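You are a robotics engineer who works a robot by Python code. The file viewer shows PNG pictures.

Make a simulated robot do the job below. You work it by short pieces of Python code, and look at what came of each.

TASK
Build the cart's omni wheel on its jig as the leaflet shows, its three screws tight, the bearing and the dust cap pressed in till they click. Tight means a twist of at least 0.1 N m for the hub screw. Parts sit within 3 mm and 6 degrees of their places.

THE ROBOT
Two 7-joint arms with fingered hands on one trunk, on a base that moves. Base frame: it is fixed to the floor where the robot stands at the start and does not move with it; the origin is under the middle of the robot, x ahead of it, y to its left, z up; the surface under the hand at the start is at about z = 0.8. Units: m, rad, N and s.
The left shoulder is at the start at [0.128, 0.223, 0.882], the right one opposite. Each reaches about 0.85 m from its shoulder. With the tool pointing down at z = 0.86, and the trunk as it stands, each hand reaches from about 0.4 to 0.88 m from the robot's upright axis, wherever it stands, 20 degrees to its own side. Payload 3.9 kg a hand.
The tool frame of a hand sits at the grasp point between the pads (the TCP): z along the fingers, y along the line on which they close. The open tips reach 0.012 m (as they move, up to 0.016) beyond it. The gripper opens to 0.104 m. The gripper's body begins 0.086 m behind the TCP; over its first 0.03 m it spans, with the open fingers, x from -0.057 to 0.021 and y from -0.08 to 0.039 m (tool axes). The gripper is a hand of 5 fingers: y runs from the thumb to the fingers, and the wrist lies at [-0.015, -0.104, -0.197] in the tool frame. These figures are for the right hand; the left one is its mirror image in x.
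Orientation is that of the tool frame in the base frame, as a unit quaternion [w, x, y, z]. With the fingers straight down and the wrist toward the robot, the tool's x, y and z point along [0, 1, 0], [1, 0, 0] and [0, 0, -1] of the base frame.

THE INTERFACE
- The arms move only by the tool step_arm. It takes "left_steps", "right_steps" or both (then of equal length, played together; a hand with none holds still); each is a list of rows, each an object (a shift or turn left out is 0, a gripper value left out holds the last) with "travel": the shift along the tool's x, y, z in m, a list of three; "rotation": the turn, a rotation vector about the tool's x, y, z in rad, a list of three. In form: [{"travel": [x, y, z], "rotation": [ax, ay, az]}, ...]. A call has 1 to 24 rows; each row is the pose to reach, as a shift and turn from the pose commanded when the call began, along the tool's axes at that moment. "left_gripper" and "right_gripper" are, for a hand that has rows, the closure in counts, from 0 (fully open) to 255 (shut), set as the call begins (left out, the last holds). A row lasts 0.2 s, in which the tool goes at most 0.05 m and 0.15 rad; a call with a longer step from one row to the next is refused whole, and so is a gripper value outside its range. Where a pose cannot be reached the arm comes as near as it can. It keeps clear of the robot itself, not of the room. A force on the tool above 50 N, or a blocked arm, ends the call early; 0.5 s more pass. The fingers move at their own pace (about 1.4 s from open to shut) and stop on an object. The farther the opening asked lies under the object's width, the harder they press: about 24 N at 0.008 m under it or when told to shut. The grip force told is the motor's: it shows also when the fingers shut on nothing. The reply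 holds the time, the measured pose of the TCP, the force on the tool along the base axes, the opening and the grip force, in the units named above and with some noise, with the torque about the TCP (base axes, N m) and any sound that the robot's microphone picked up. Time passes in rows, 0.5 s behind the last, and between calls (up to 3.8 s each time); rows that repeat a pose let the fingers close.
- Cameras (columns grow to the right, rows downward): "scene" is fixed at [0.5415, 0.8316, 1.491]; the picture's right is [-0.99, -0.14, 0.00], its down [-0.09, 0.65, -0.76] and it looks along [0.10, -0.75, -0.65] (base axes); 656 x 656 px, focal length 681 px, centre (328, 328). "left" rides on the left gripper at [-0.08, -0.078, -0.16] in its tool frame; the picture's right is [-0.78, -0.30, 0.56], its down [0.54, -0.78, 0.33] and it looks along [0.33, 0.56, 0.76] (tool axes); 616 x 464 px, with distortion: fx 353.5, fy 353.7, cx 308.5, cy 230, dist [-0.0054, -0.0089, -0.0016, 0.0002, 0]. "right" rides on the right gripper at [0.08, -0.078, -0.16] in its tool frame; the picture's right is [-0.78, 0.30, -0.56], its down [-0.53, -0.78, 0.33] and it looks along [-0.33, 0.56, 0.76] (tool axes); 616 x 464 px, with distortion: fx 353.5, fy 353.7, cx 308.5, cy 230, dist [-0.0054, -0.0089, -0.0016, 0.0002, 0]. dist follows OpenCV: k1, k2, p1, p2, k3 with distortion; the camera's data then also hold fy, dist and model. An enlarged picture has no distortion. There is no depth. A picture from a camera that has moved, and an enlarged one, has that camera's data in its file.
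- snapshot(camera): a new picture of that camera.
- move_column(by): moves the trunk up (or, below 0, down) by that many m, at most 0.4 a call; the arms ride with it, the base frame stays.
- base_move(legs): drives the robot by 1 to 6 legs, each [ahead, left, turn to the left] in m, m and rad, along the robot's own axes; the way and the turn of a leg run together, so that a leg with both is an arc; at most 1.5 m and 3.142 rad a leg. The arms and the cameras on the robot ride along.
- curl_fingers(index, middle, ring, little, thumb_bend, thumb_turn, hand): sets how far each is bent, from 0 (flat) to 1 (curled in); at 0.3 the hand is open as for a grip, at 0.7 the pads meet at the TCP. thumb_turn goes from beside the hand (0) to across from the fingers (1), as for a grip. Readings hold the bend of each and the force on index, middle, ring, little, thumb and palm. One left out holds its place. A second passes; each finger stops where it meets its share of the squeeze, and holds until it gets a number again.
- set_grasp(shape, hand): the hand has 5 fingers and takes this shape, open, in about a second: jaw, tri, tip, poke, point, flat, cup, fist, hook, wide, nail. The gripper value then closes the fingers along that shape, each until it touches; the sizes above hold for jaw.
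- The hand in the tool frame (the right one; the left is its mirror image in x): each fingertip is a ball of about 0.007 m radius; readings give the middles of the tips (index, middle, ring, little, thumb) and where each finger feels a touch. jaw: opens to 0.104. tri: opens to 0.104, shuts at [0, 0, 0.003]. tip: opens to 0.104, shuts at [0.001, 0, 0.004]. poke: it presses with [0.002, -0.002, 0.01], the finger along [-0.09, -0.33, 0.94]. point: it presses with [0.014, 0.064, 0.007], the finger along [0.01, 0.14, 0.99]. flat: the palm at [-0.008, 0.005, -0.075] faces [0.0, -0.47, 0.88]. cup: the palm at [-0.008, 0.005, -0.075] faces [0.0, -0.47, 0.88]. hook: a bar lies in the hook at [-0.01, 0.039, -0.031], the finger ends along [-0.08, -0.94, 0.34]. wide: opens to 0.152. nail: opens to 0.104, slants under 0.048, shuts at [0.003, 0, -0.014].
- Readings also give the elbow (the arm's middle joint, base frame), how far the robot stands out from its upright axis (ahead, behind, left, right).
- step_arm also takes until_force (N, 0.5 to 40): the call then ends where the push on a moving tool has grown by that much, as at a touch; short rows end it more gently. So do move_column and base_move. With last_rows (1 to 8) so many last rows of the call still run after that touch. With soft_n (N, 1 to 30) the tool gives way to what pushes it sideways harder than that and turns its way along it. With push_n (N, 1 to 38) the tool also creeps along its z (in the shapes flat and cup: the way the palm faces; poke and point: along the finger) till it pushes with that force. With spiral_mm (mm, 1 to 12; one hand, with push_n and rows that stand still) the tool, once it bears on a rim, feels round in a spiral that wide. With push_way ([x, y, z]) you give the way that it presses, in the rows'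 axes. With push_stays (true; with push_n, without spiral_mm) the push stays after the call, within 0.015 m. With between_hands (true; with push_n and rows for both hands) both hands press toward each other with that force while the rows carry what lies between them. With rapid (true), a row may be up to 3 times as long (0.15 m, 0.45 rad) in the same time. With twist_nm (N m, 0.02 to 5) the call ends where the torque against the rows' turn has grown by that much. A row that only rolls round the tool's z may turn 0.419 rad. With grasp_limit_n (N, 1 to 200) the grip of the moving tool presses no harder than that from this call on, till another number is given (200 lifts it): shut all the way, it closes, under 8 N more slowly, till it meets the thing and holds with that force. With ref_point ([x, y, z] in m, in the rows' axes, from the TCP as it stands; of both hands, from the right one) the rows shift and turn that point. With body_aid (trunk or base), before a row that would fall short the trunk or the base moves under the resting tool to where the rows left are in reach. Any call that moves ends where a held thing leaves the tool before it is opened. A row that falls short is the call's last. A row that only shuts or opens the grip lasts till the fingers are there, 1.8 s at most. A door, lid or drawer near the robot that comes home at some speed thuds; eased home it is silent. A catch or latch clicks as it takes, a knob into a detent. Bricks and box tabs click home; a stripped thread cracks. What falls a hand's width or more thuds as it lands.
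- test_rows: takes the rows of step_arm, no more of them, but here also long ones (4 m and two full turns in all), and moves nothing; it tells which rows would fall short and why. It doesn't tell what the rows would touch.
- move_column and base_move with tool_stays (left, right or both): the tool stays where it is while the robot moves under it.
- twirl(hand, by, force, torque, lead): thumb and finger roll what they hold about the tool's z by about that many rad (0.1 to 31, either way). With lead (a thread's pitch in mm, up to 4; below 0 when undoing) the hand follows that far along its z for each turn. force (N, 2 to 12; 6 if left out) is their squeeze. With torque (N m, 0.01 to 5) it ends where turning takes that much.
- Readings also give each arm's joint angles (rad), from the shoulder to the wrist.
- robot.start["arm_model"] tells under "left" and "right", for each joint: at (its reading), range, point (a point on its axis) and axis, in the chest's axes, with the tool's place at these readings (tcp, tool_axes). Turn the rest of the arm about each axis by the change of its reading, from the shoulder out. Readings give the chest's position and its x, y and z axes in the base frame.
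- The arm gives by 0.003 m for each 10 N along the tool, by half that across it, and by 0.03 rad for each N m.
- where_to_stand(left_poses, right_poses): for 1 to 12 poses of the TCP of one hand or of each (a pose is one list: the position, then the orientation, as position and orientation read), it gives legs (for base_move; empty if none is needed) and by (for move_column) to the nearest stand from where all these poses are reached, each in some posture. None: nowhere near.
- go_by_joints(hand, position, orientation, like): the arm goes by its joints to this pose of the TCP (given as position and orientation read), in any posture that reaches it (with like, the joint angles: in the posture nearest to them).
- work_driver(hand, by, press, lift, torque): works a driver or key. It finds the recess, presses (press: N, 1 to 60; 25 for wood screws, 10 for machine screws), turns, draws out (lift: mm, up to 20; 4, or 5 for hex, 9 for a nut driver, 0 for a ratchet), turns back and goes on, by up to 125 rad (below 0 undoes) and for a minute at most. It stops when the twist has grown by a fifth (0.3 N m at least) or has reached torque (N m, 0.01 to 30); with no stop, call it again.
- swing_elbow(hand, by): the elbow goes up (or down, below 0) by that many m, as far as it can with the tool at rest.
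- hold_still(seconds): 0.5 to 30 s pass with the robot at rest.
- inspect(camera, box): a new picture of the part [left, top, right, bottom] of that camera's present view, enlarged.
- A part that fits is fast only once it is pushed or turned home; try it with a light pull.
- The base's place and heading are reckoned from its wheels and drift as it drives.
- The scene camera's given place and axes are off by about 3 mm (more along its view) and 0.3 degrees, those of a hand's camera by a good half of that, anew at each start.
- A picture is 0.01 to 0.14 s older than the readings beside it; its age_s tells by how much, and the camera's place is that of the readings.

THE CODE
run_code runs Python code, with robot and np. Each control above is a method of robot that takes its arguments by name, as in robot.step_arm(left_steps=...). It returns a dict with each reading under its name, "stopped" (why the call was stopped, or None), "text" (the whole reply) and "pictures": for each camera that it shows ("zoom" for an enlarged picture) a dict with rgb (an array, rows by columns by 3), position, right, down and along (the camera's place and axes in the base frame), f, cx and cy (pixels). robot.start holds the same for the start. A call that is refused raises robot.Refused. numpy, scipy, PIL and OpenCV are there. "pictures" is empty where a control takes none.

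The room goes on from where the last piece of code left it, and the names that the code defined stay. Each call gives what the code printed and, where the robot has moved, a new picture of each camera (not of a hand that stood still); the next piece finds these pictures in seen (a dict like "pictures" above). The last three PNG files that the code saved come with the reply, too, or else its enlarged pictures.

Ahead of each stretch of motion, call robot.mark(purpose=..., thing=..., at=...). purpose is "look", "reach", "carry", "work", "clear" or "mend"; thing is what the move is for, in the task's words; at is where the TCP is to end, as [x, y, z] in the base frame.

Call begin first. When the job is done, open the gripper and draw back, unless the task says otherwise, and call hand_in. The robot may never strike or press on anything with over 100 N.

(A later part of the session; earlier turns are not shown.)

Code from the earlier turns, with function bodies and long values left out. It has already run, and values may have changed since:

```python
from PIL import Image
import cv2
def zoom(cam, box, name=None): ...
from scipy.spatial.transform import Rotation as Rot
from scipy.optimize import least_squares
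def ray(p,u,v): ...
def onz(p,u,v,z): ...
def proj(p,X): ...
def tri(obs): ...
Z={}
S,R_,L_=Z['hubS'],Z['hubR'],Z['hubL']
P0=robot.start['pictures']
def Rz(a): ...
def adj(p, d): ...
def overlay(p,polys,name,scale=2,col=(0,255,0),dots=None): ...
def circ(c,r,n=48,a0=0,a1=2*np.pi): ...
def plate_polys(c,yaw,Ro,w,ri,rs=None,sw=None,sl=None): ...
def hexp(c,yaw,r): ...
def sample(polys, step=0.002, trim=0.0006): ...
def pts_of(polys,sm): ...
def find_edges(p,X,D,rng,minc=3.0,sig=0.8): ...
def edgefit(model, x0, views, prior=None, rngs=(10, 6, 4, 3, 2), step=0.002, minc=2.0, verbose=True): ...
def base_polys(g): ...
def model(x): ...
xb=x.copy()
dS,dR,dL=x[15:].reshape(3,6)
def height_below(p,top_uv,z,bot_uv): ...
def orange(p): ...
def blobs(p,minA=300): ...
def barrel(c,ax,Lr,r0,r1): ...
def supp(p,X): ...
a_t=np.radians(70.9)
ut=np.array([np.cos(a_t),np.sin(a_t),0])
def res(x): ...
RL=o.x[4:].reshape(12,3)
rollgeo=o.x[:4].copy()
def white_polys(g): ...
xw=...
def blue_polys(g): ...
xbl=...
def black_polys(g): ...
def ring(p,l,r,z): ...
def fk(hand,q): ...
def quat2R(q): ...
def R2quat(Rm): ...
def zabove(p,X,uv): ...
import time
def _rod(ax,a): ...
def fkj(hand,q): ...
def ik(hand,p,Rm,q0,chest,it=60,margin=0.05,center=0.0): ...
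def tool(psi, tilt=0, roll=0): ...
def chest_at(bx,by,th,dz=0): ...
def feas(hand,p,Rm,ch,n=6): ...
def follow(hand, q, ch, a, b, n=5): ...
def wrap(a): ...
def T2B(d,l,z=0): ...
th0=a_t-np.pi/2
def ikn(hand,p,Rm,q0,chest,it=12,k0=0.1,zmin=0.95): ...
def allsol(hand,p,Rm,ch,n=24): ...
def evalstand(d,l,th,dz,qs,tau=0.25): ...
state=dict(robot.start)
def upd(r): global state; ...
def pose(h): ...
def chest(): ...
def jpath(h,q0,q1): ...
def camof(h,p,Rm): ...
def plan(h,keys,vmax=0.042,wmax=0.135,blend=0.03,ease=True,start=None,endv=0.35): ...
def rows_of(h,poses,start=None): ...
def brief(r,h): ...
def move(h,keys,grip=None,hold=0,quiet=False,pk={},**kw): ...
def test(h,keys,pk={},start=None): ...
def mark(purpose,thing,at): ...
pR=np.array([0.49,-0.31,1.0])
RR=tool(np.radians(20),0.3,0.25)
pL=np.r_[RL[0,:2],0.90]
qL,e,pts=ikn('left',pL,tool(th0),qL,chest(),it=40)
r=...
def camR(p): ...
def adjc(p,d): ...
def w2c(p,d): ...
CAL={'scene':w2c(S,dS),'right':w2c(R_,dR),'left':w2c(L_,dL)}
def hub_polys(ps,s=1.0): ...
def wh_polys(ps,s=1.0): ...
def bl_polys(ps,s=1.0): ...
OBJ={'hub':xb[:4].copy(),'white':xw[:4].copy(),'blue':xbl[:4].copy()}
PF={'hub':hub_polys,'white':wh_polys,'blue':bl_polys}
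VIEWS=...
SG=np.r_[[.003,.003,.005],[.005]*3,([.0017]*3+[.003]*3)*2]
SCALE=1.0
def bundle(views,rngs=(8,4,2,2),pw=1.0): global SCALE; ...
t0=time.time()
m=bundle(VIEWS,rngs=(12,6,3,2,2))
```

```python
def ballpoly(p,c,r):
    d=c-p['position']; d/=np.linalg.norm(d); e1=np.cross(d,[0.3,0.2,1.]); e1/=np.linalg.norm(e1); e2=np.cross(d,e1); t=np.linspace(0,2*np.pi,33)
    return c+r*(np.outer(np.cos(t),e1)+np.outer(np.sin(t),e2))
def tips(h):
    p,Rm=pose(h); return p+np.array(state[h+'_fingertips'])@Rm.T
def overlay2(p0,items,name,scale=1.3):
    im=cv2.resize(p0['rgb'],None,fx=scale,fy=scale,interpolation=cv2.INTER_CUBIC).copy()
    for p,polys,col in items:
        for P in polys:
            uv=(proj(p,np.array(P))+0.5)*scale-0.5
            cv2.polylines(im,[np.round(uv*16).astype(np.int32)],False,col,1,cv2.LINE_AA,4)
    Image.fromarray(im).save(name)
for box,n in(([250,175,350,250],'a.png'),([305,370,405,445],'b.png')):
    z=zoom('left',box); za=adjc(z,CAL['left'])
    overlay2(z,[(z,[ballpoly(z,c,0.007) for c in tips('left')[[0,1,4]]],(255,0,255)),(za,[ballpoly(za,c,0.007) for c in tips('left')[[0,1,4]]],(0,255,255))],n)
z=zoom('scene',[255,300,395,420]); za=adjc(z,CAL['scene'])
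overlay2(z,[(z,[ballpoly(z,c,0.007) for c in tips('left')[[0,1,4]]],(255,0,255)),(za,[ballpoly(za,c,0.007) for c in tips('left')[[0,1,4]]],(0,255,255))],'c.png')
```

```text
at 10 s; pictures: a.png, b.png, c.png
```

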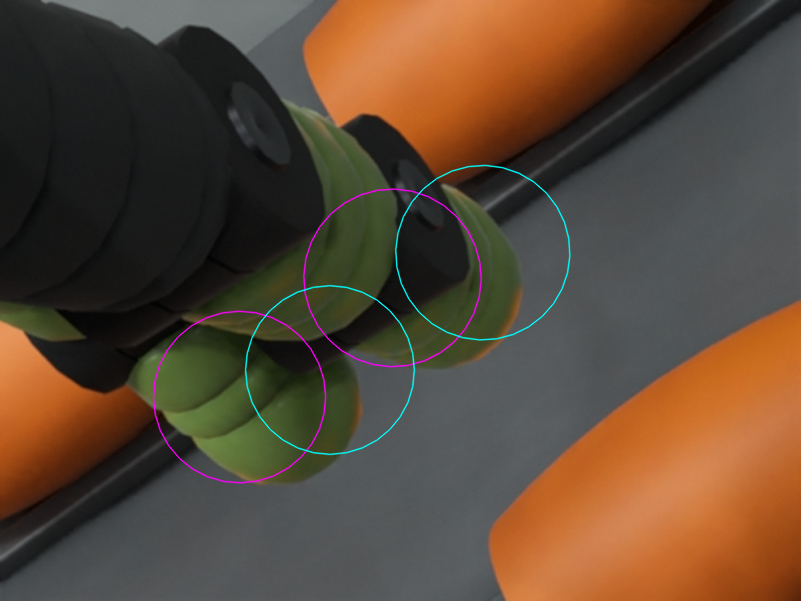

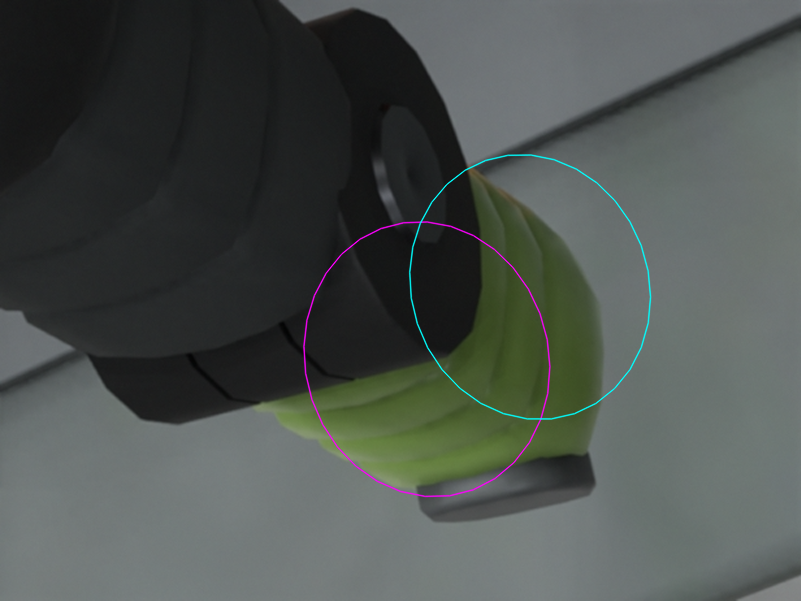

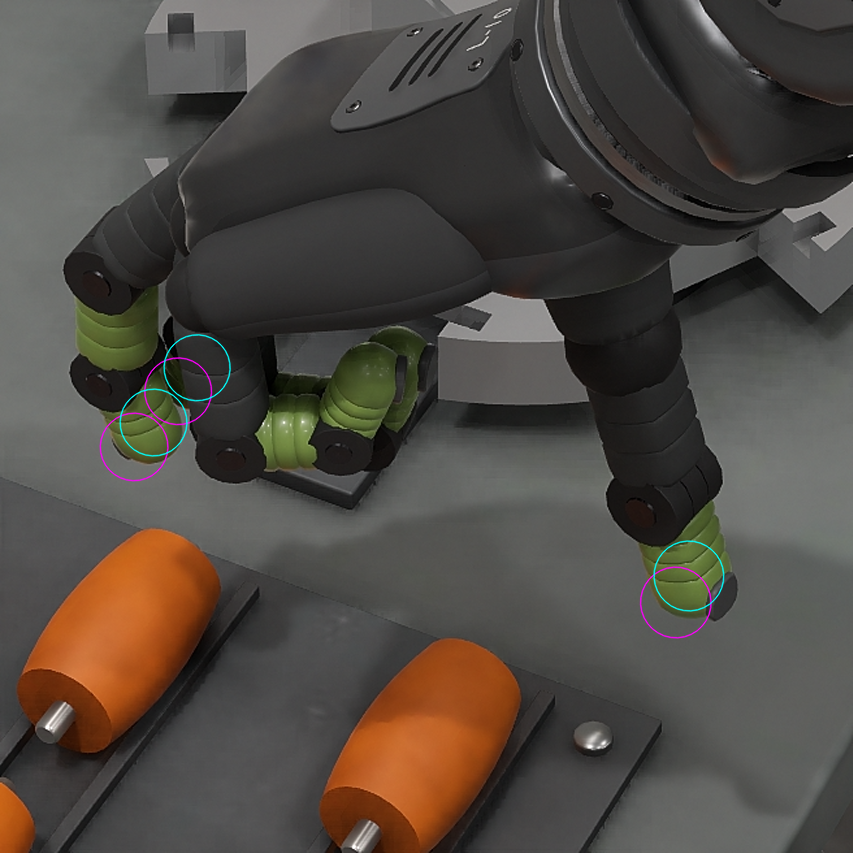

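```python
from scipy.sparse import lil_matrix
def pnp(p,name,cam,ps=None,rngs=(8,4,2,2),polyf=None,step=0.003):
    # pose of the camera relative to the object (as an adjustment of the nominal camera) and its information matrix
    ps=OBJ[name].copy() if ps is None else ps; pl=(polyf or PF[name])(ps,1.0)
    x=edgefit(lambda x:[(adjc(p,x),pl)],CAL[cam],[p],rngs=rngs,step=step,verbose=False)
    pa=adjc(p,x); sm=sample(pl,step); X,D=pts_of(pl,sm); pa['_f']=p['_f']; e,n,ok=find_edges(pa,X,D,2,2.0)
    r=((proj(pa,X)-e)*n).sum(1); ok&=np.abs(r)<0.8
    J=np.stack([((proj(adjc(pa,np.eye(6)[i]*1e-5),X)-proj(pa,X))*n).sum(1)/1e-5 for i in range(6)],1)[ok]
    Rc=camR(pa); Ro=Rz(ps[2])
    return dict(cam=cam,name=name,nom={k:v for k,v in p.items() if k not in('rgb','_f')},t=Ro.T@(pa['position']-np.r_[ps[0],ps[1],ps[3]]),R=Ro.T@Rc,Lq=np.linalg.cholesky(J.T@J/1.5**2+np.eye(6)*1e-3).T,n=int(ok.sum()),rms=float(r[ok].std()))
OBS=[pnp(p,n,c) for c,n,p in VIEWS]
print([(o['n'],round(o['rms'],2)) for o in OBS])
def solve(OBS,sp=0.0004,sr=0.001,extra=None,verbose=True):
    global SCALE
    names=sorted({o['name'] for o in OBS}); cams=['scene','right','left']
    keys=sorted({(o['cam'],)+tuple(np.round(o['nom']['position'],4)) for o in OBS if o['cam']!='scene'}); nb=19+4*len(names)
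    def res(x):
        r=[x[:18]/SG,[(x[18]-1)/0.01],x[nb:]/np.tile([sp]*3+[sr]*3,len(keys))]
        for o in OBS:
            ci=cams.index(o['cam']); d=x[6*ci:6*ci+6].copy()
            if o['cam']!='scene':
                k=keys.index((o['cam'],)+tuple(np.round(o['nom']['position'],4))); e=x[nb+6*k:nb+6*k+6]
                d[:3]+=e[:3]+np.cross(e[3:],[0,-0.07,-0.18]); d[3:]+=e[3:]
            pa=adjc(o['nom'],d); i=names.index(o['name']); ps=x[19+4*i:23+4*i]; Ro=Rz(ps[2])
            t=Ro.T@(pa['position']-np.r_[ps[0],ps[1],ps[3]])/x[18]; Rr=Ro.T@camR(pa)
            r.append(o['Lq']@np.r_[o['R'].T@(t-o['t']),Rot.from_matrix(o['R'].T@Rr).as_rotvec()])
        if extra: r.append(extra(x))
        return np.concatenate(r)
    x0=np.r_[np.concatenate([CAL[c] for c in cams]),SCALE,np.concatenate([OBJ[n] for n in names]),np.zeros(6*len(keys))]
    o=least_squares(res,x0,x_scale=1e-3,loss='soft_l1',f_scale=2.5); x=o.x; sd=np.sqrt(np.diag(np.linalg.inv(o.jac.T@o.jac)))
    for i,c in enumerate(cams):
        CAL[c]=x[6*i:6*i+6]
        if verbose: print(c,CAL[c],sd[6*i:6*i+6])
    SCALE=x[18]
    for i,n in enumerate(names):
        OBJ[n]=x[19+4*i:23+4*i]
        if verbose: print(n,OBJ[n],round(np.degrees(OBJ[n][2]),2),sd[19+4*i:23+4*i])
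    if verbose: print('scale',round(SCALE,4),'chi2',round(2*o.cost,1),'dof',len(o.fun)-len(x)); print(x[nb:].reshape(-1,6)*1000)
solve(OBS)
```

```text
[(380, 0.15), (403, 0.14), (401, 0.15), (170, 0.15), (370, 0.16), (348, 0.12), (348, 0.11), (183, 0.11), (348, 0.13), (336, 0.1), (292, 0.08)]
scene [-0.001   0.004   0.0006 -0.0008 -0.0032  0.0006] [0.0015 0.0012 0.0019 0.0005 0.0011 0.001 ]
right [ 0.0014 -0.0005  0.0004  0.0034 -0.0035 -0.0008] [0.0012 0.001  0.001  0.001  0.0011 0.0012]
left [-0.0033  0.0007 -0.0001 -0.0017 -0.0034 -0.0018] [0.0011 0.0011 0.0009 0.0012 0.001  0.0014]
blue [ 0.5337 -0.2754 -0.9941  0.8127] -56.96 [0.001  0.001  0.0015 0.0011]
hub [0.64   0.0217 0.1937 0.8337] 11.1 [0.0009 0.0009 0.0015 0.0011]
white [ 0.9707  0.0458 -0.936   0.8325] -53.63 [0.0011 0.001  0.0015 0.0011]
scale 1.0011 chi2 21.1 dof 54
[[-0.1263  0.2874  0.1581 -0.9648 -0.3264  0.288 ]
 [-0.0194 -0.2439 -0.1636  0.804   0.1454 -0.561 ]
 [ 0.3846 -0.2359  0.198  -0.1393 -0.1183  0.2242]
 [-0.2999  0.2059 -0.1751  0.4467 -0.3211 -0.2775]]
at 10 s; pictures: none, as the robot has not moved
```

```python
RG=rollgeo[:3].copy()
def fit_rollers(vs,C0,z0,use=None):
    obs=[]
    for vi,p in enumerate(vs):
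        uv=proj(p,C0)
        for b in blobs(p):
            if b['edge']: continue
            k=np.linalg.norm(uv-b['c'],axis=1).argmin()
            r=supp(p,barrel(C0[k],ut,*RG))-b['h']; wdt=r[:24]+r[24:]
            if np.abs(wdt).max()>5: continue
            obs.append((vi,k,b['h']))
    def cen(x):
        u=np.array([np.cos(x[3]),np.sin(x[3]),0]); n=np.array([u[1],-u[0],0])
        return np.array([x[:3]+n*0.075*i+u*0.08*j for i in range(3) for j in range(4)]),u
    def res(x):
        C,u=cen(x); return np.concatenate([(supp(vs[vi],barrel(C[k],u,*RG))-h)*vs[vi]['wt'] for vi,k,h in obs])
    o=least_squares(res,np.r_[C0[0],a_t],x_scale=1e-3,loss='soft_l1'); print([(a,int(b)) for a,b,c in obs],np.sqrt(np.mean(o.fun**2)),o.x,np.degrees(o.x[3]))
    return cen(o.x)[0],o.x[3]
vs=[dict(adjc(Z[n],CAL[c]),wt=w) for n,c,w in[('rS1','scene',.5),('rS2','scene',.5),('rR','right',.5),('rL','left',.5),('c2Lr','left',1)]]
RC,a_r=fit_rollers(vs,np.c_[RL[:,:2],np.full(12,0.8185)],0.8185)
print(RC[[0,3,8,11]])
psi_r=a_r-np.pi/2
g=RC[0]+[0,0,0.013]
mark('reach','first roller',g)
r=move('left',[(g,tool(psi_r))],grip=125,pk=dict(vmax=0.018))
print(state['left_fingertips'],state['left_bend'],g)
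```

```text
[(0, 8), (0, 4), (0, 0), (0, 9), (0, 5), (0, 1), (0, 10), (0, 6), (0, 2), (1, 5), (1, 10), (1, 6), (1, 2), (1, 11), (1, 7), (1, 3), (2, 8), (2, 4), (2, 0), (3, 8), (3, 9), (3, 10), (3, 4), (3, 11), (3, 5), (3, 6), (3, 0), (3, 1), (4, 4), (4, 0)] 0.47362441180252496 [0.634  0.236  0.8182 1.2393] 71.009229876766
[[0.634  0.236  0.8182]
 [0.7121 0.4629 0.8182]
 [0.7759 0.1872 0.8182]
 [0.854  0.4141 0.8182]]
t=11.9 stop=None p=[0.6336 0.2393 0.8311] F=[0.3, -0.4, 0.2] T=[0.02, 0.0, 0.03] w=0.0527 gf=0.1 ff=[0.0, 0.0, 0.0, 0.0, 0.0, 0.0]
   | left joints allow a turn about the tool's z of: [1.92, -2.618]
[[-0.009, 0.0334, 0.004], [0.009, 0.0333, 0.0034], [0.0252, -0.0073, -0.0555], [0.0377, -0.0084, -0.0608], [0.0, -0.0336, 0.0035]] [0.49, 0.5, 0.95, 0.96, 0.5, 1.0] [0.634  0.236  0.8312]
at 12 s; pictures: scene, left
```

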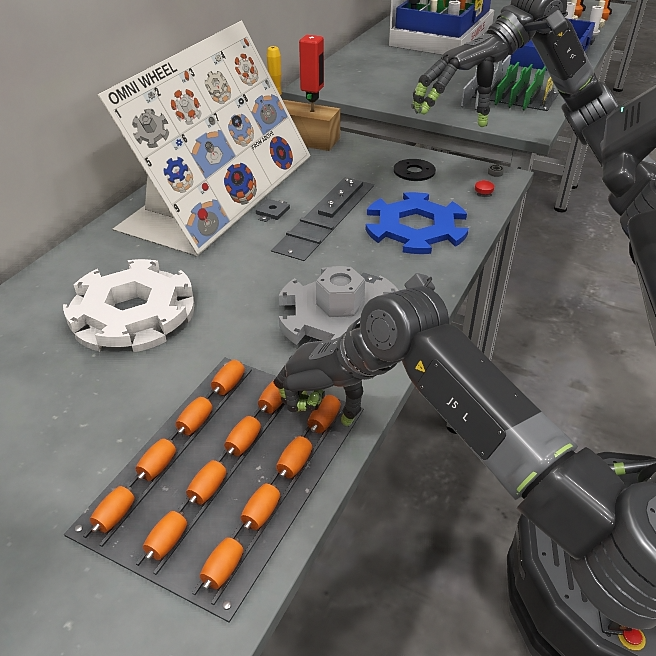

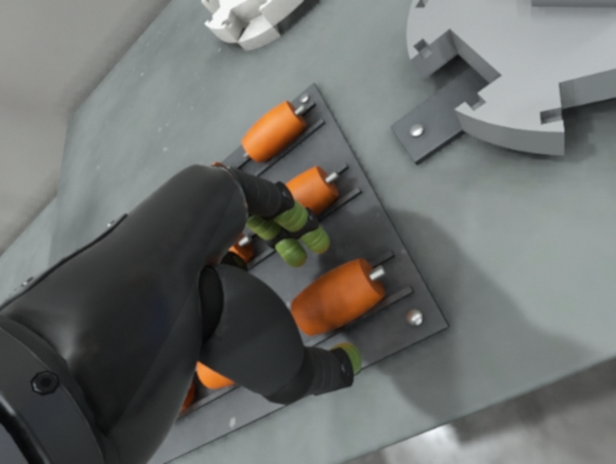

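```python
def ortho(M): U,_,Vt=np.linalg.svd(M); return U@Vt
MOUNT={}
for h in('left','right'):
    c0=P0[h]; R0=quat2R(robot.start[h+'_orientation']); p0=np.array(robot.start[h+'_position'])
    MOUNT[h]=(R0.T@(c0['position']-p0),R0.T@ortho(camR(c0))); print(MOUNT[h][0],MOUNT[h][1].T)
def tool_from_cam(h,p):
    Rm=ortho(camR(p))@MOUNT[h][1].T; return np.array(p['position'])-Rm@MOUNT[h][0],Rm
print(r['pictures'].keys(), r['left_orientation'])
for p in(r['pictures']['left'],seen['left']):
    pp,Rm=tool_from_cam('left',p); print(pp,Rot.from_matrix(tool(psi_r).T@Rm).as_rotvec())
print(pose('left')[0],Rot.from_matrix(tool(psi_r).T@pose('left')[1]).as_rotvec())
z=zoom('left',[270,215,430,375],'a.png')
print(r['text'])
```

```text
[-0.0815 -0.0775 -0.1602] [[-0.7768 -0.2973  0.5552]
 [ 0.5351 -0.7764  0.333 ]
 [ 0.332   0.5558  0.7622]]
[ 0.0812 -0.0788 -0.159 ] [[-0.7753  0.2964 -0.5577]
 [-0.5359 -0.776   0.3326]
 [-0.3342  0.5567  0.7605]]
dict_keys([]) [0.001, 0.814, 0.58, -0.001]
Traceback (most recent call last):
  File "code30", line 10, in <module>
    for p in(r['pictures']['left'],seen['left']):
             ~~~~~~~~~~~~~^^^^^^^^
KeyError: 'left'
at 12 s; pictures: none, as the robot has not moved
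```

```python
p0,R0=pose('left'); p=seen['left']
print(R0.T@(p['position']-p0),(R0.T@ortho(camR(p))).T)
R1=quat2R([0.001,0.814,0.58,-0.001]); print(R1.T@(Z['c2L']['position']-np.array([0.6329,0.2328,0.8999])))
p0,R0=pose('right'); p=Z['c2R']; print(R0.T@(p['position']-p0),(R0.T@ortho(camR(p))).T)
z=zoom('left',[270,215,430,375],'a.png'); print(z['position'],seen['left']['position'])
print(r['text'])
```

```text
[-0.0836 -0.0751 -0.1604] [[-0.7753 -0.2953  0.5583]
 [ 0.5349 -0.7769  0.3319]
 [ 0.3358  0.556   0.7603]]
[-0.0809 -0.0772 -0.1598]
[ 0.0795 -0.0773 -0.16  ] [[-0.7774  0.2969 -0.5546]
 [-0.5349 -0.7759  0.3344]
 [-0.331   0.5566  0.762 ]]
[0.5354 0.1852 0.9917] [0.5354 0.1852 0.9917]
clock: 11.9
left_position: [0.6336, 0.2393, 0.8311]
left_orientation: [0.001, 0.814, 0.58, -0.001]
left_ft_force: [0.3, -0.4, 0.2]
left_torque: [0.02, 0.0, 0.03]
left_grip_width: 0.0527
left_finger_force: 0.1
left_shape: tri
left_bend: [0.49, 0.5, 0.95, 0.96, 0.5, 1.0]
left_finger forces: [0.0, 0.0, 0.0, 0.0, 0.0, 0.0]
left_fingertips: [[-0.009, 0.0334, 0.004], [0.009, 0.0333, 0.0034], [0.0252, -0.0073, -0.0555], [0.0377, -0.0084, -0.0608], [0.0, -0.0336, 0.0035]]
left_joint angles: [2.384, 0.965, -1.62, 1.728, 1.543, -1.213, 0.476]
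left_elbow: [0.3181, 0.4816, 0.9579]
right_position: [0.4878, -0.3108, 1.0006]
right_orientation: [-0.014, 0.547, 0.815, 0.19]
right_ft_force: [-0.8, 0.3, -0.1]
right_torque: [-0.02, 0.01, -0.01]
right_grip_width: 0.1036
right_finger_force: 0.1
right_shape: jaw
right_bend: [0.3, 0.3, 0.3, 0.3, 0.3, 0.97]
right_finger forces: [0.1, 0.0, 0.0, 0.0, 0.1, 0.0]
right_fingertips: [[0.0054, 0.0579, 0.0025], [-0.0113, 0.0595, 0.0038], [-0.0282, 0.0594, -0.0005], [-0.0436, 0.0577, -0.019], [-0.0004, -0.0587, 0.0016]]
right_joint angles: [2.377, 1.37, -1.021, 1.869, -1.223, 1.426, -2.765]
right_elbow: [0.2002, -0.5412, 0.9244]
left joints allow a turn about the tool's z of: [1.92, -2.618]
trunk travel left (down, up): [-0.04, 0.351]
robot x, y, heading: [0.0007, -0.0009, 0.001]
stands out: [0.703, 0.459, 0.549, 0.61]
chest position: [0.094, 0.0002, 0.8989]
chest axes: [[0.9068, 0.0002, -0.4216], [0.0, 1.0, 0.0005], [0.4216, -0.0005, 0.9068]]
at 12 s; pictures: a.png
```

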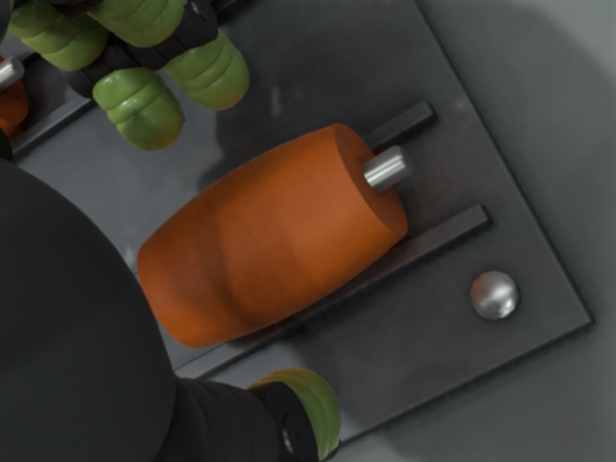

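```python
ML=ortho(np.array([[-0.7765,-0.2965,0.556],[0.535,-0.7764,0.3333],[0.3328,0.556,0.7616]]).T)
MR=ML.copy(); MR[0,:]*=-1; MR[:,0]*=-1
MOUNT={'left':(np.array([-0.08,-0.078,-0.16]),ML),'right':(np.array([0.08,-0.078,-0.16]),MR)}
print(MR.T)
def now(h):
    return tool_from_cam(h,robot.snapshot(camera=h)['pictures'][h])
CMD={'right':pose('right')}
Rm0=quat2R([0.001,0.814,0.58,-0.001]); pm0=np.array([0.6329,0.2328,0.8999])
CMD['left']=(pL+tool(th0)@Rm0.T@(g-pm0),tool(th0)@Rm0.T@tool(psi_r))
def show(h):
    p,Rm=now(h); print('now',p,'off cmd mm',((p-CMD[h][0])*1000).round(1),'mrad',(Rot.from_matrix(Rm@CMD[h][1].T).as_rotvec()*1000).round(1)); return p,Rm
show('left')
def move(h,keys,grip=None,hold=0,quiet=False,pk={},poses=None,**kw):
    if poses is None: poses=plan(h,keys,start=CMD[h],**pk)
    poses=list(poses)+[poses[-1]]*hold
    assert len(poses)<=24,len(poses)
    a={h+'_steps':rows_of(h,poses,CMD[h])}
    if grip is not None: a[h+'_gripper']=int(grip)
    r=upd(robot.step_arm(**a,**kw))
    CMD[h]=pose(h) if (r['stopped'] or 'push_n' in kw or 'soft_n' in kw) else poses[-1]
    if not quiet: brief(r,h)
    return r
def test(h,keys,pk={}):
    r=robot.test_rows(**{h+'_steps':rows_of(h,plan(h,keys,start=CMD[h],**pk),CMD[h])}); print(r['text']); return r
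def roller_fit(p,c0,ax0,fixz=None,sig=None):
    # robust outline fit; parts of the outline hidden by fingers are left out
    b=min(blobs(p,3000),key=lambda b:np.linalg.norm(b['c']-proj(p,c0)[0]))
    e1=np.cross(ax0,[0,0,1.]); e1/=np.linalg.norm(e1); e2=np.cross(ax0,e1)
    def mk(x): a=ax0+x[3]*e1+x[4]*e2; return c0+x[:3],a/np.linalg.norm(a)
    sig=np.array([.003,.003,.003,.05,.05]) if sig is None else np.array(sig)
    x=np.zeros(5); use=np.ones(48,bool)
    for it in range(5):
        def res(x): return np.r_[(supp(p,barrel(*mk(x),*RG))-b['h'])[use]/2,x/sig]
        x=least_squares(res,x,x_scale=[1e-3]*3+[.02]*2,loss='soft_l1' if it else 'linear').x
        r=supp(p,barrel(*mk(x),*RG))-b['h']; use=r<max(1.0,np.percentile(r,70))
    return *mk(x),r
za=adjc(z,CAL['left']); c,ax,rr=roller_fit(za,RC[0],ut); print(c,c-RC[0],ax,rr.round(1))
g=RC[0]+[0,0,0.009]
r=move('left',[(g,tool(psi_r))],grip=255,hold=4,grasp_limit_n=8)
print(state['left_fingertips'],state['left_bend']); show('left')
```

```text
[[-0.7766  0.2965 -0.5559]
 [-0.535  -0.7764  0.3332]
 [-0.3328  0.5561  0.7615]]
now [0.6353 0.2354 0.8318] off cmd mm [ 1.6 -1.2  0.5] mrad [-3.  -0.4  0.9]
[0.6314 0.2324 0.8235] [-0.0027 -0.0036  0.0053] [ 0.3587  0.9322 -0.0475] [ 7.7  7.4  5.9  4.3  2.7  1.5  0.1  0.6  4.1  1.9  0.7  0.5  0.3  0.2 -0.1 -0.1 -0.1 -0.2  0.2 -0.1 -0.5 -0.4 -0.9 -0.6 -0.5 -0.5 -0.4 -0.3  0.2  0.5  1.3
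  1.1  0.8  0.5  0.2  1.4  2.4  3.   4.1  4.8  5.3  1.  -2.3 -4.  -2.6  2.5  7.9  7.8]
t=13.4 stop=None p=[0.6357 0.2353 0.8269] F=[2.3, -0.4, 0.4] T=[-0.02, -0.03, 0.04] w=0.025 gf=7.9 ff=[3.9, 1.8, 0.0, 0.0, 3.1, 0.0]
   | left_mean force: [0.72, -0.16, 0.53]
   | left_touch: [[-0.0093, 0.0123, 0.0048], [0.0086, 0.0137, 0.0034], -, -, [0.0003, -0.0167, 0.0052]]
   | right_mean force: [0.0, -0.1, -0.08]
   | left joints allow a turn about the tool's z of: [1.92, -2.618]
[[-0.0097, 0.0184, 0.0033], [0.0078, 0.0179, 0.004], [0.0249, -0.0066, -0.0564], [0.0354, -0.008, -0.0618], [-0.0008, -0.022, 0.0033]] [0.61, 0.61, 0.95, 0.96, 0.59, 1.0]
now [0.6351 0.2348 0.8277] off cmd mm [ 1.  -1.2  0.5] mrad [ 0.2 -0.8  1.1]
at 13 s; pictures: scene, left
```

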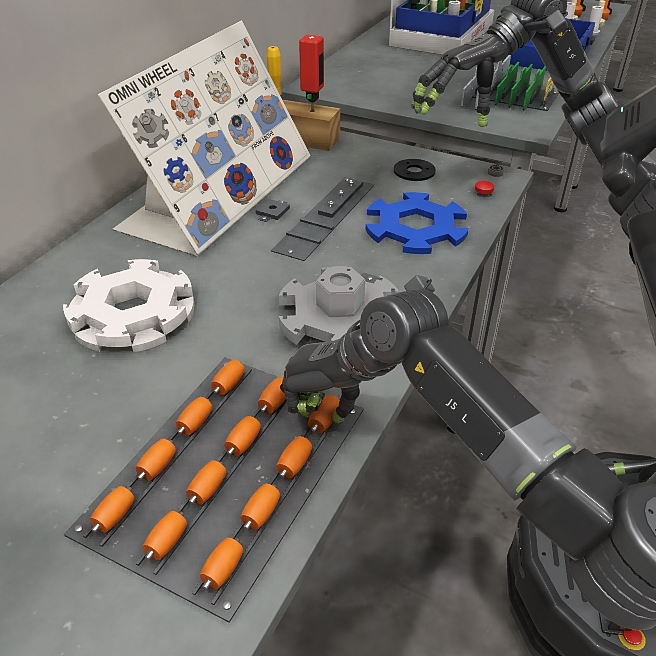

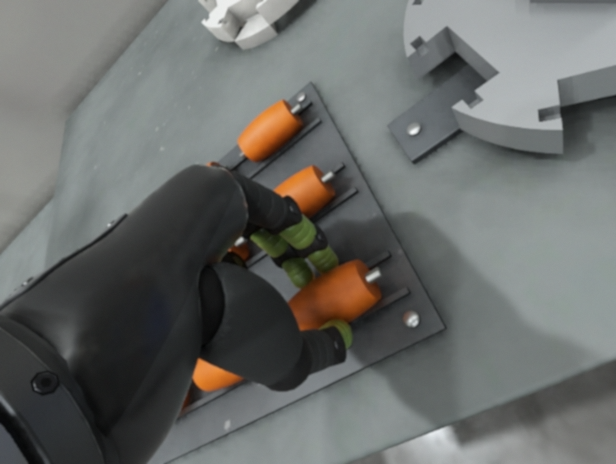

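```python
def ring3(c,ax,r,n=36,a0=0,a1=2*np.pi,up=np.array([0,0,1.])):
    e1=np.cross(ax,up); e1/=np.linalg.norm(e1); e2=np.cross(e1,ax); t=np.linspace(a0,a1,n+1)
    return c+r*(np.outer(np.cos(t),e1)+np.outer(np.sin(t),e2))
def hullpoly(p,X):
    uv=proj(p,X); i=cv2.convexHull(uv.astype(np.float32),returnPoints=False)[:,0]; return X[np.r_[i,i[0]]]
def roller_polys(p,c,ax):
    return [hullpoly(p,barrel(c,ax,*RG)),ring3(c-ax*RG[0]/2,ax,RG[2]),ring3(c-ax*0.032,ax,0.0025,12)]
za=adjc(z,CAL['left'])
overlay2(z,[(za,roller_polys(za,RC[0],ut),(0,255,0))],'a.png',1.6)
z2=zoom('left',[280,230,410,350]); z2a=adjc(z2,CAL['left'])
overlay2(z2,[(z2a,roller_polys(z2a,RC[0],ut),(0,255,0)),(z2a,[ballpoly(z2a,c,0.007) for c in tips('left')[[0,1,4]]],(0,255,255))],'b.png',1.6)
z3=Z['c2Lr']; z3a=adjc(z3,CAL['left'])
overlay2(z3,[(z3a,roller_polys(z3a,RC[i],ut),(0,255,0)) for i in(0,4,8)],'c.png',1.6)
Z['g0']=z; Z['g1']=z2
```

```text
at 13 s; pictures: a.png, b.png, c.png
```

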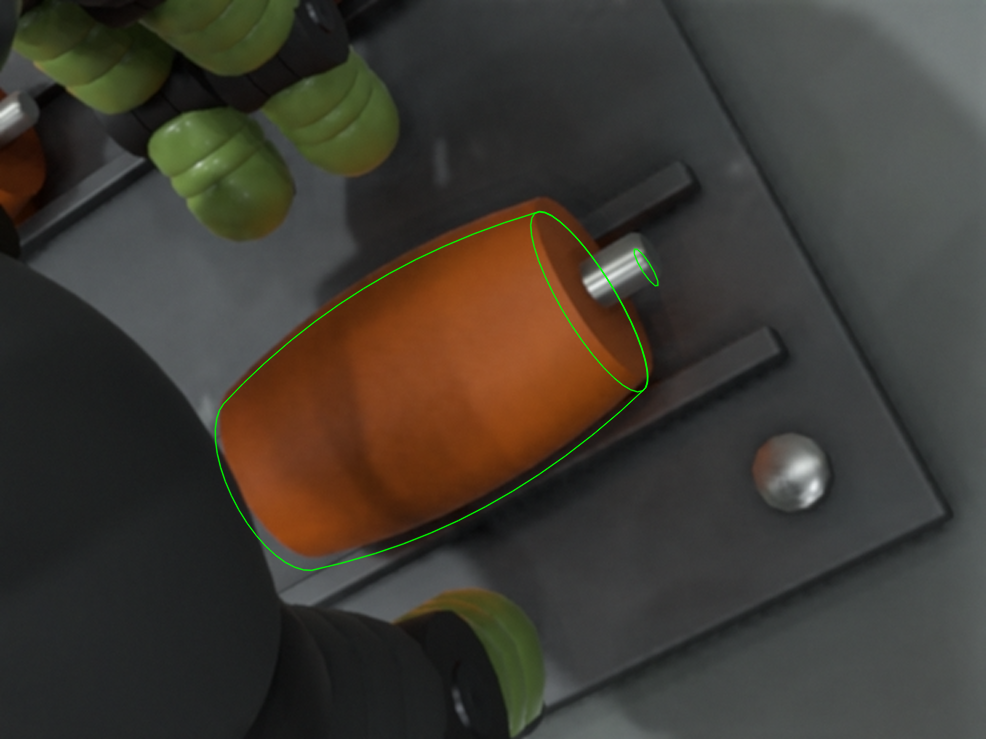

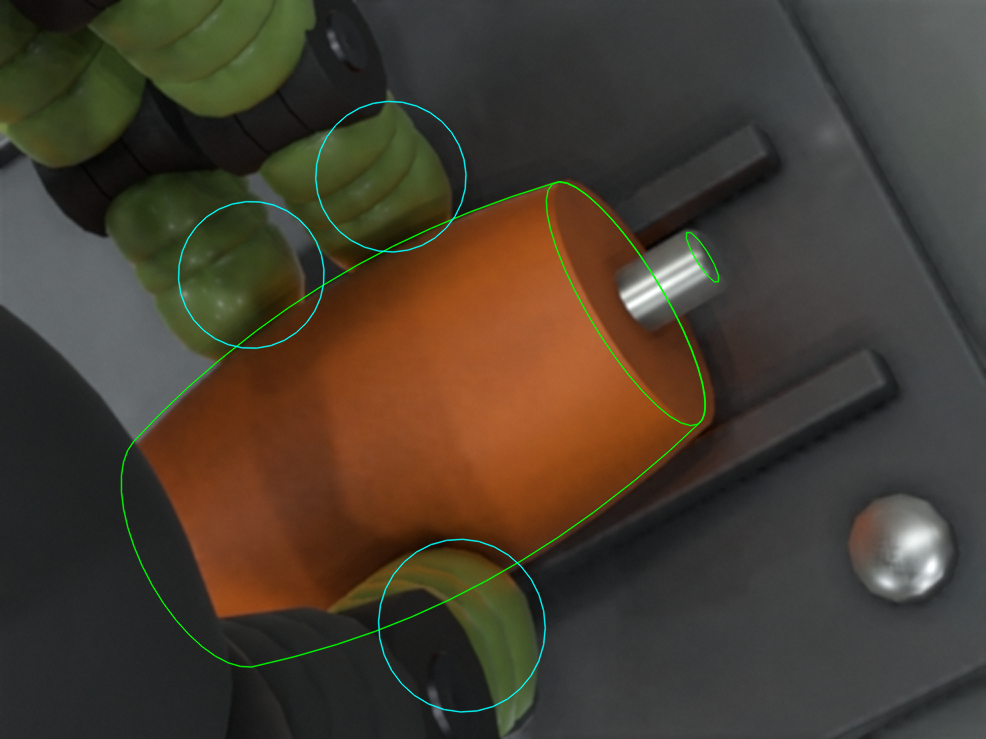

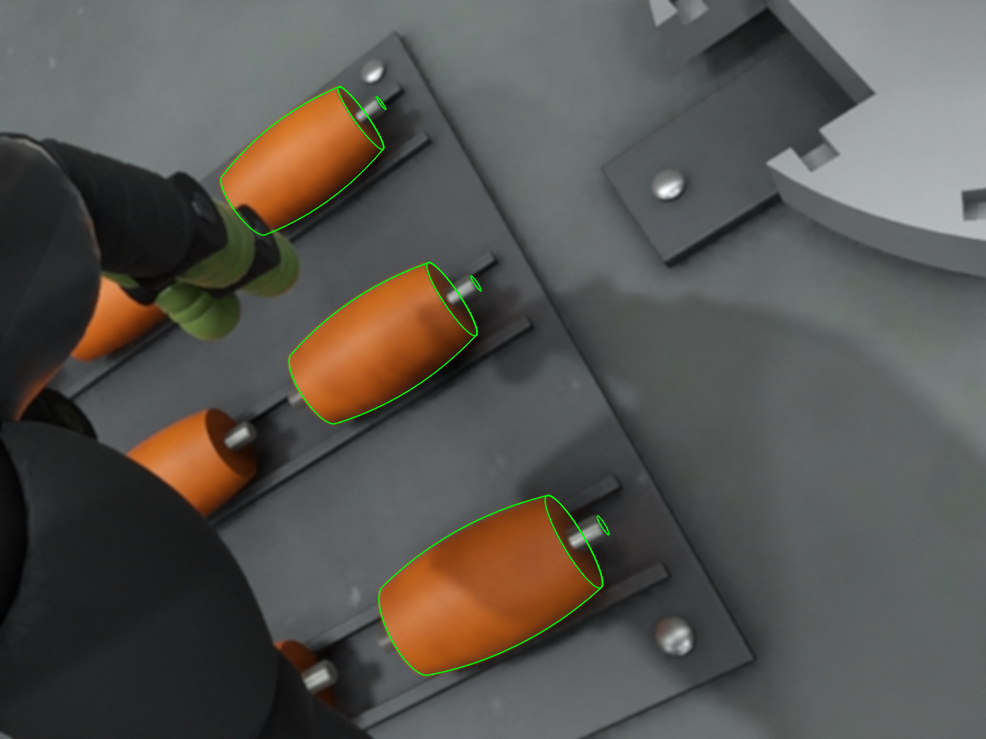

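```python
def sil(p,c,ax,G,s0=-1,s1=1,n=10):
    Lr,r0,r1=G; s=np.linspace(s0,s1,n+1); A=c+np.outer(s*Lr/2,ax); r=r0-(r0-r1)*s*s; dr=-(r0-r1)*2*s/(Lr/2)
    D=A-p['position']; da=D@ax; Dp=D-np.outer(da,ax); m=np.linalg.norm(Dp,axis=1); e1=Dp/m[:,None]; e2=np.cross(ax,e1)
    cs=(dr*da-r)/m; sn=np.sqrt(1-cs*cs)
    return [A+r[:,None]*(cs[:,None]*e1+sg_*sn[:,None]*e2) for sg_ in(1,-1)]
def rpolys(p,c,ax,G,far=False):
    # ax points away from the camera's side
    out=sil(p,c,ax,G,-0.97,0.9)+[ring3(c-ax*G[0]/2,ax,G[2],40)]
    if far:
        d=p['position']-c; d-=ax*(d@ax); out.append(ring3(c+ax*G[0]/2,ax,G[2],14,0.4,np.pi-0.4,up=d/np.linalg.norm(d)))
    return out
def mkax(ax0,a,b):
    e1=np.cross(ax0,[0,0,1.]); e1/=np.linalg.norm(e1); v=ax0+a*e1+b*np.cross(e1,ax0); return v/np.linalg.norm(v)
vv=[(adjc(Z['g0'],CAL['left']),0),(z3a,0),(z3a,4),(adjc(Z['r3'],CAL['right']),0)]
def model(x): return [(dict(p),rpolys(p,RC[k]+np.r_[x[3+2*i:5+2*i],0],ut,x[:3],True)) for i,(p,k) in enumerate(vv)]
x=edgefit(model,np.r_[RG,np.zeros(8)],[v[0] for v in vv],rngs=(12,8,4,2,2),step=0.001,minc=1.5); print(x*1000)
overlay(*model(x)[0],'a.png',1.6)
RG=x[:3].copy()
def inhand(p,c0,ax0,sig=(0.003,0.0007,0.001,0.03,0.04),Rt=None,rngs=(14,8,4,2,2)):
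    def mk(x): return c0+Rt@x[:3],mkax(ax0,x[3],x[4])
    x=edgefit(lambda x:[(dict(p),rpolys(p,*mk(x),RG))],np.zeros(5),[p],prior=lambda x:x/np.array(sig),rngs=rngs,step=0.001,minc=1.5)
    return mk(x)
pt,Rt=tool_from_cam('left',z2)
c,ax=inhand(z2a,pt+Rt@[0,-0.002,0.009],Rt[:,0],Rt=Rt); print('in tool',Rt.T@(c-pt),Rt.T@ax,c-RC[0])
overlay(z2a,rpolys(z2a,c,ax,RG),'b.png',1.6)
```

```text
n [110, 112, 112, 114] rms 0.21516171664142178
[48.2885 15.032  12.0642  0.8089 -1.5462 -0.1562  0.1418  0.1829  0.1062 -0.6742 -0.2303]
n [82] rms 0.20194990935698348
in tool [-0.0002 -0.0022  0.0085] [1.     0.0024 0.0042] [-0.0011 -0.0007  0.0009]
at 13 s; pictures: a.png, b.png
```

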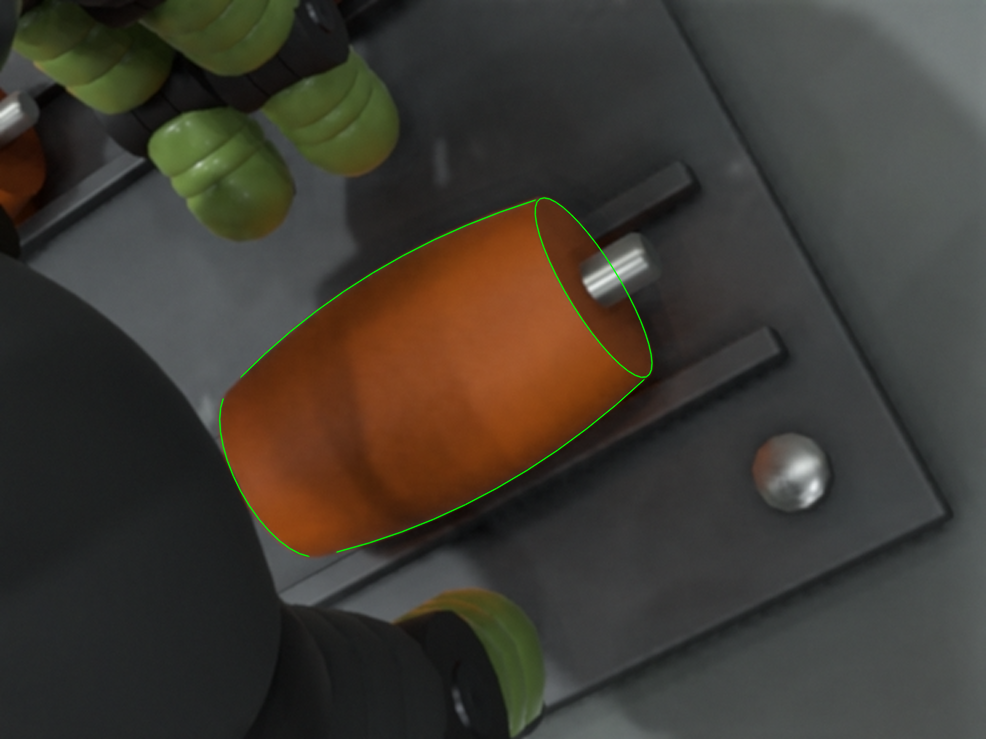

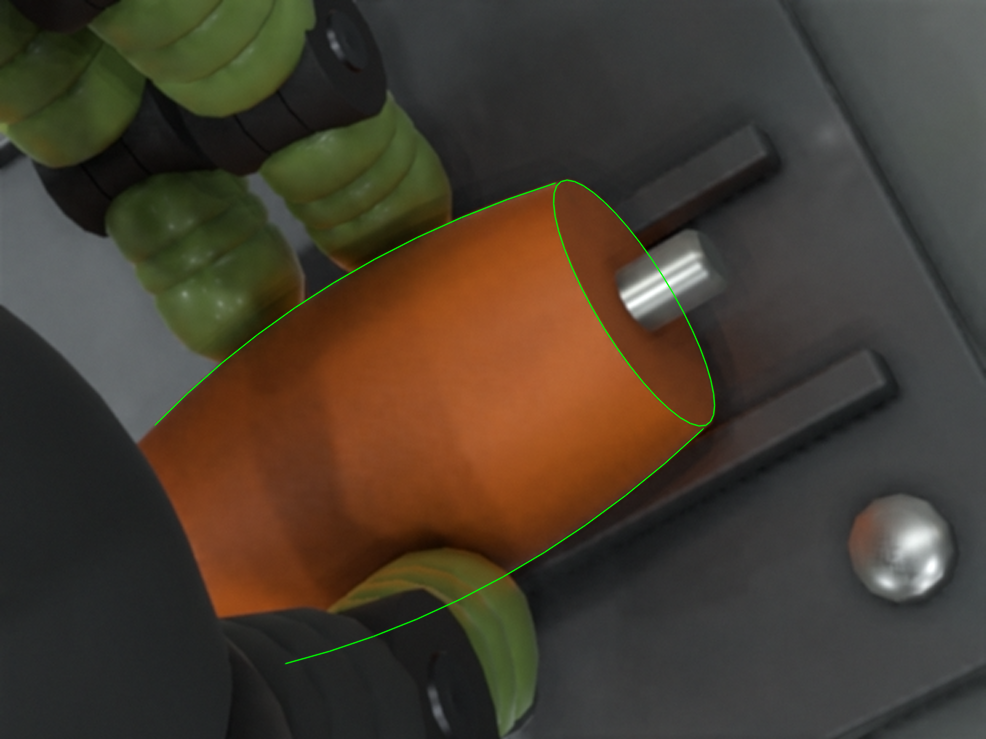

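```python
def seat(k,ps=None):
    ps=OBJ['hub'] if ps is None else ps
    a=ps[2]+k*np.pi/6; return np.array([ps[0]+0.0851*np.cos(a),ps[1]+0.0851*np.sin(a),ps[3]-0.0028]),a
def notch_R(a,thumb_in,tau): return tool(a,-tau) if thumb_in else tool(a+np.pi,tau)
cin=np.array([-0.0002,-0.0022,0.0085])
s,a=seat(0); Rn=notch_R(a,True,0.22)
hov=s+[0,0,0.021]-Rn@cin
p0,R0=CMD['left']
keys=[(p0+[0,0,0.05],R0),(hov+[0,0.03,0.05],Rn),(hov+[0,0,0.02],Rn),(hov,Rn)]
mark('carry','roller to the far lower notch',hov)
r=move('left',keys,pk=dict(vmax=0.035,blend=0.02),hold=1); print(state['left_fingertips'],hov); show('left')
```

```text
t=16.3 stop=None p=[0.7286 0.0378 0.8613] F=[-0.4, -0.5, -0.6] T=[0.02, -0.01, 0.0] w=0.0238 gf=7.6 ff=[4.5, 2.7, 0.0, 0.0, 7.0, 0.0]
   | left_touch: [[-0.0093, 0.0131, 0.0045], [0.0078, 0.0121, 0.005], -, -, [-0.0006, -0.0154, 0.0051]]
   | left joints allow a turn about the tool's z of: [1.222, -0.524]
[[-0.0092, 0.0167, 0.0034], [0.009, 0.0173, 0.0047], [0.025, -0.0052, -0.0642], [0.0367, -0.0057, -0.0708], [0.0, -0.0206, 0.003]] [0.7274 0.039  0.8597]
now [0.728  0.0381 0.8622] off cmd mm [ 0.6 -0.9  2.6] mrad [3.  2.3 1.4]
at 16 s; pictures: scene, left
```

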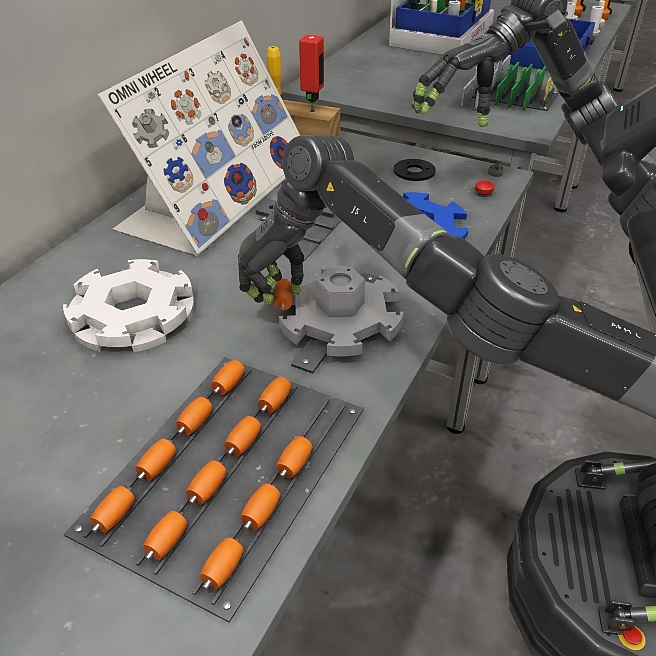

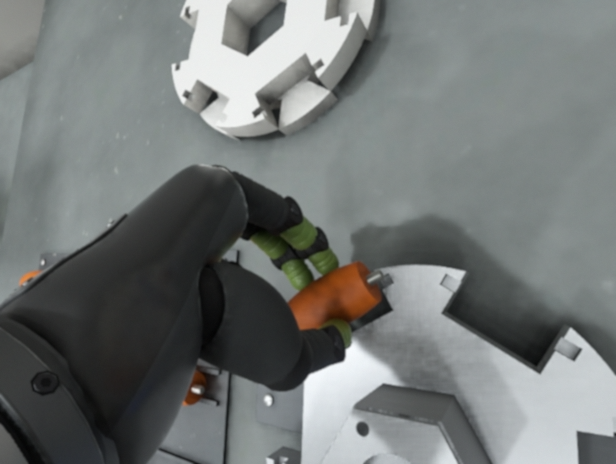

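```python
zp=zoom('left',[290,220,616,464]); zr=zoom('left',[280,230,410,350])
o=pnp(zp,'hub','left',rngs=(10,6,3,2,2)); print(o['n'],o['rms']); OBS.append(o)
zw=zoom('left',[165,0,385,145]); o=pnp(zw,'white','left',rngs=(10,6,3,2,2)); print(o['n'],o['rms']); OBS.append(o)
solve(OBS)
def local_fit(p,name,ps0=None,rngs=(8,4,2,2),polyf=None,sig=(.003,.003,.01,.0015)):
    ps0=OBJ[name] if ps0 is None else ps0; f=polyf or PF[name]
    return edgefit(lambda x:[(dict(p),f(x,SCALE))],ps0,[p],prior=lambda x:(x-ps0)/np.array(sig),rngs=rngs,step=0.002)
zpa=adjc(zp,CAL['left']); zra=adjc(zr,CAL['left'])
ps=local_fit(zpa,'hub'); print(ps,ps-OBJ['hub'])
pt,Rt=tool_from_cam('left',zr)
c,ax=inhand(zra,pt+Rt@cin,Rt[:,0],Rt=Rt); print('in tool',Rt.T@(c-pt),Rt.T@ax)
s,a=seat(0,ps); print('roller-seat (radial,tang,up) mm',Rz(a).T@(c-s)*1000,'axis',Rz(a).T@ax)
overlay(zpa,hub_polys(ps,SCALE),'a.png',1.6); overlay(zra,rpolys(zra,c,ax,RG)+hub_polys(ps,SCALE),'b.png',1.6)
z=zoom('scene',[235,250,335,350],'c.png')
```

```text
140 0.1934102518229157
209 0.16080399403642123
scene [-0.0008  0.0028  0.004  -0.0006 -0.0028  0.001 ] [0.0011 0.001  0.0015 0.0004 0.001  0.0008]
right [ 0.0015 -0.0007  0.0008  0.0031 -0.0033 -0.0005] [0.0011 0.0009 0.001  0.001  0.001  0.0011]
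left [-0.0025 -0.0003 -0.0001 -0.0006 -0.0028 -0.002 ] [0.0009 0.0008 0.0009 0.001  0.0008 0.0011]
blue [ 0.5334 -0.2753 -0.9946  0.8139] -56.99 [0.0009 0.001  0.0013 0.0009]
hub [0.6395 0.0209 0.1931 0.8347] 11.06 [0.0007 0.0008 0.0012 0.0009]
white [ 0.9691  0.0447 -0.9366  0.8336] -53.66 [0.0008 0.0008 0.0013 0.0009]
scale 0.9979 chi2 32.6 dof 66
[[-0.1263  0.4968  0.3391 -1.784  -0.6919  0.786 ]
 [-0.178  -0.0739 -0.5019  0.4628 -0.0355 -0.5723]
 [ 0.1843 -0.4207  0.1238  0.988   0.5607 -0.4636]
 [ 0.663  -0.027   0.3852 -0.342  -0.019   0.1718]
 [-0.537  -0.0103 -0.3332  0.6119 -0.4146 -0.1889]]
n [212] rms 0.26009548189020765
[0.6392 0.0212 0.1924 0.8349] [-0.0003  0.0003 -0.0007  0.0002]
n [84] rms 0.21711599185866817
in tool [-0.0014 -0.002   0.0089] [ 0.9997  0.0177 -0.0149]
roller-seat (radial,tang,up) mm [ 1.4269 -1.7448 21.8458] axis [0.0178 0.9997 0.014 ]
at 16 s; pictures: a.png, b.png, c.png
```

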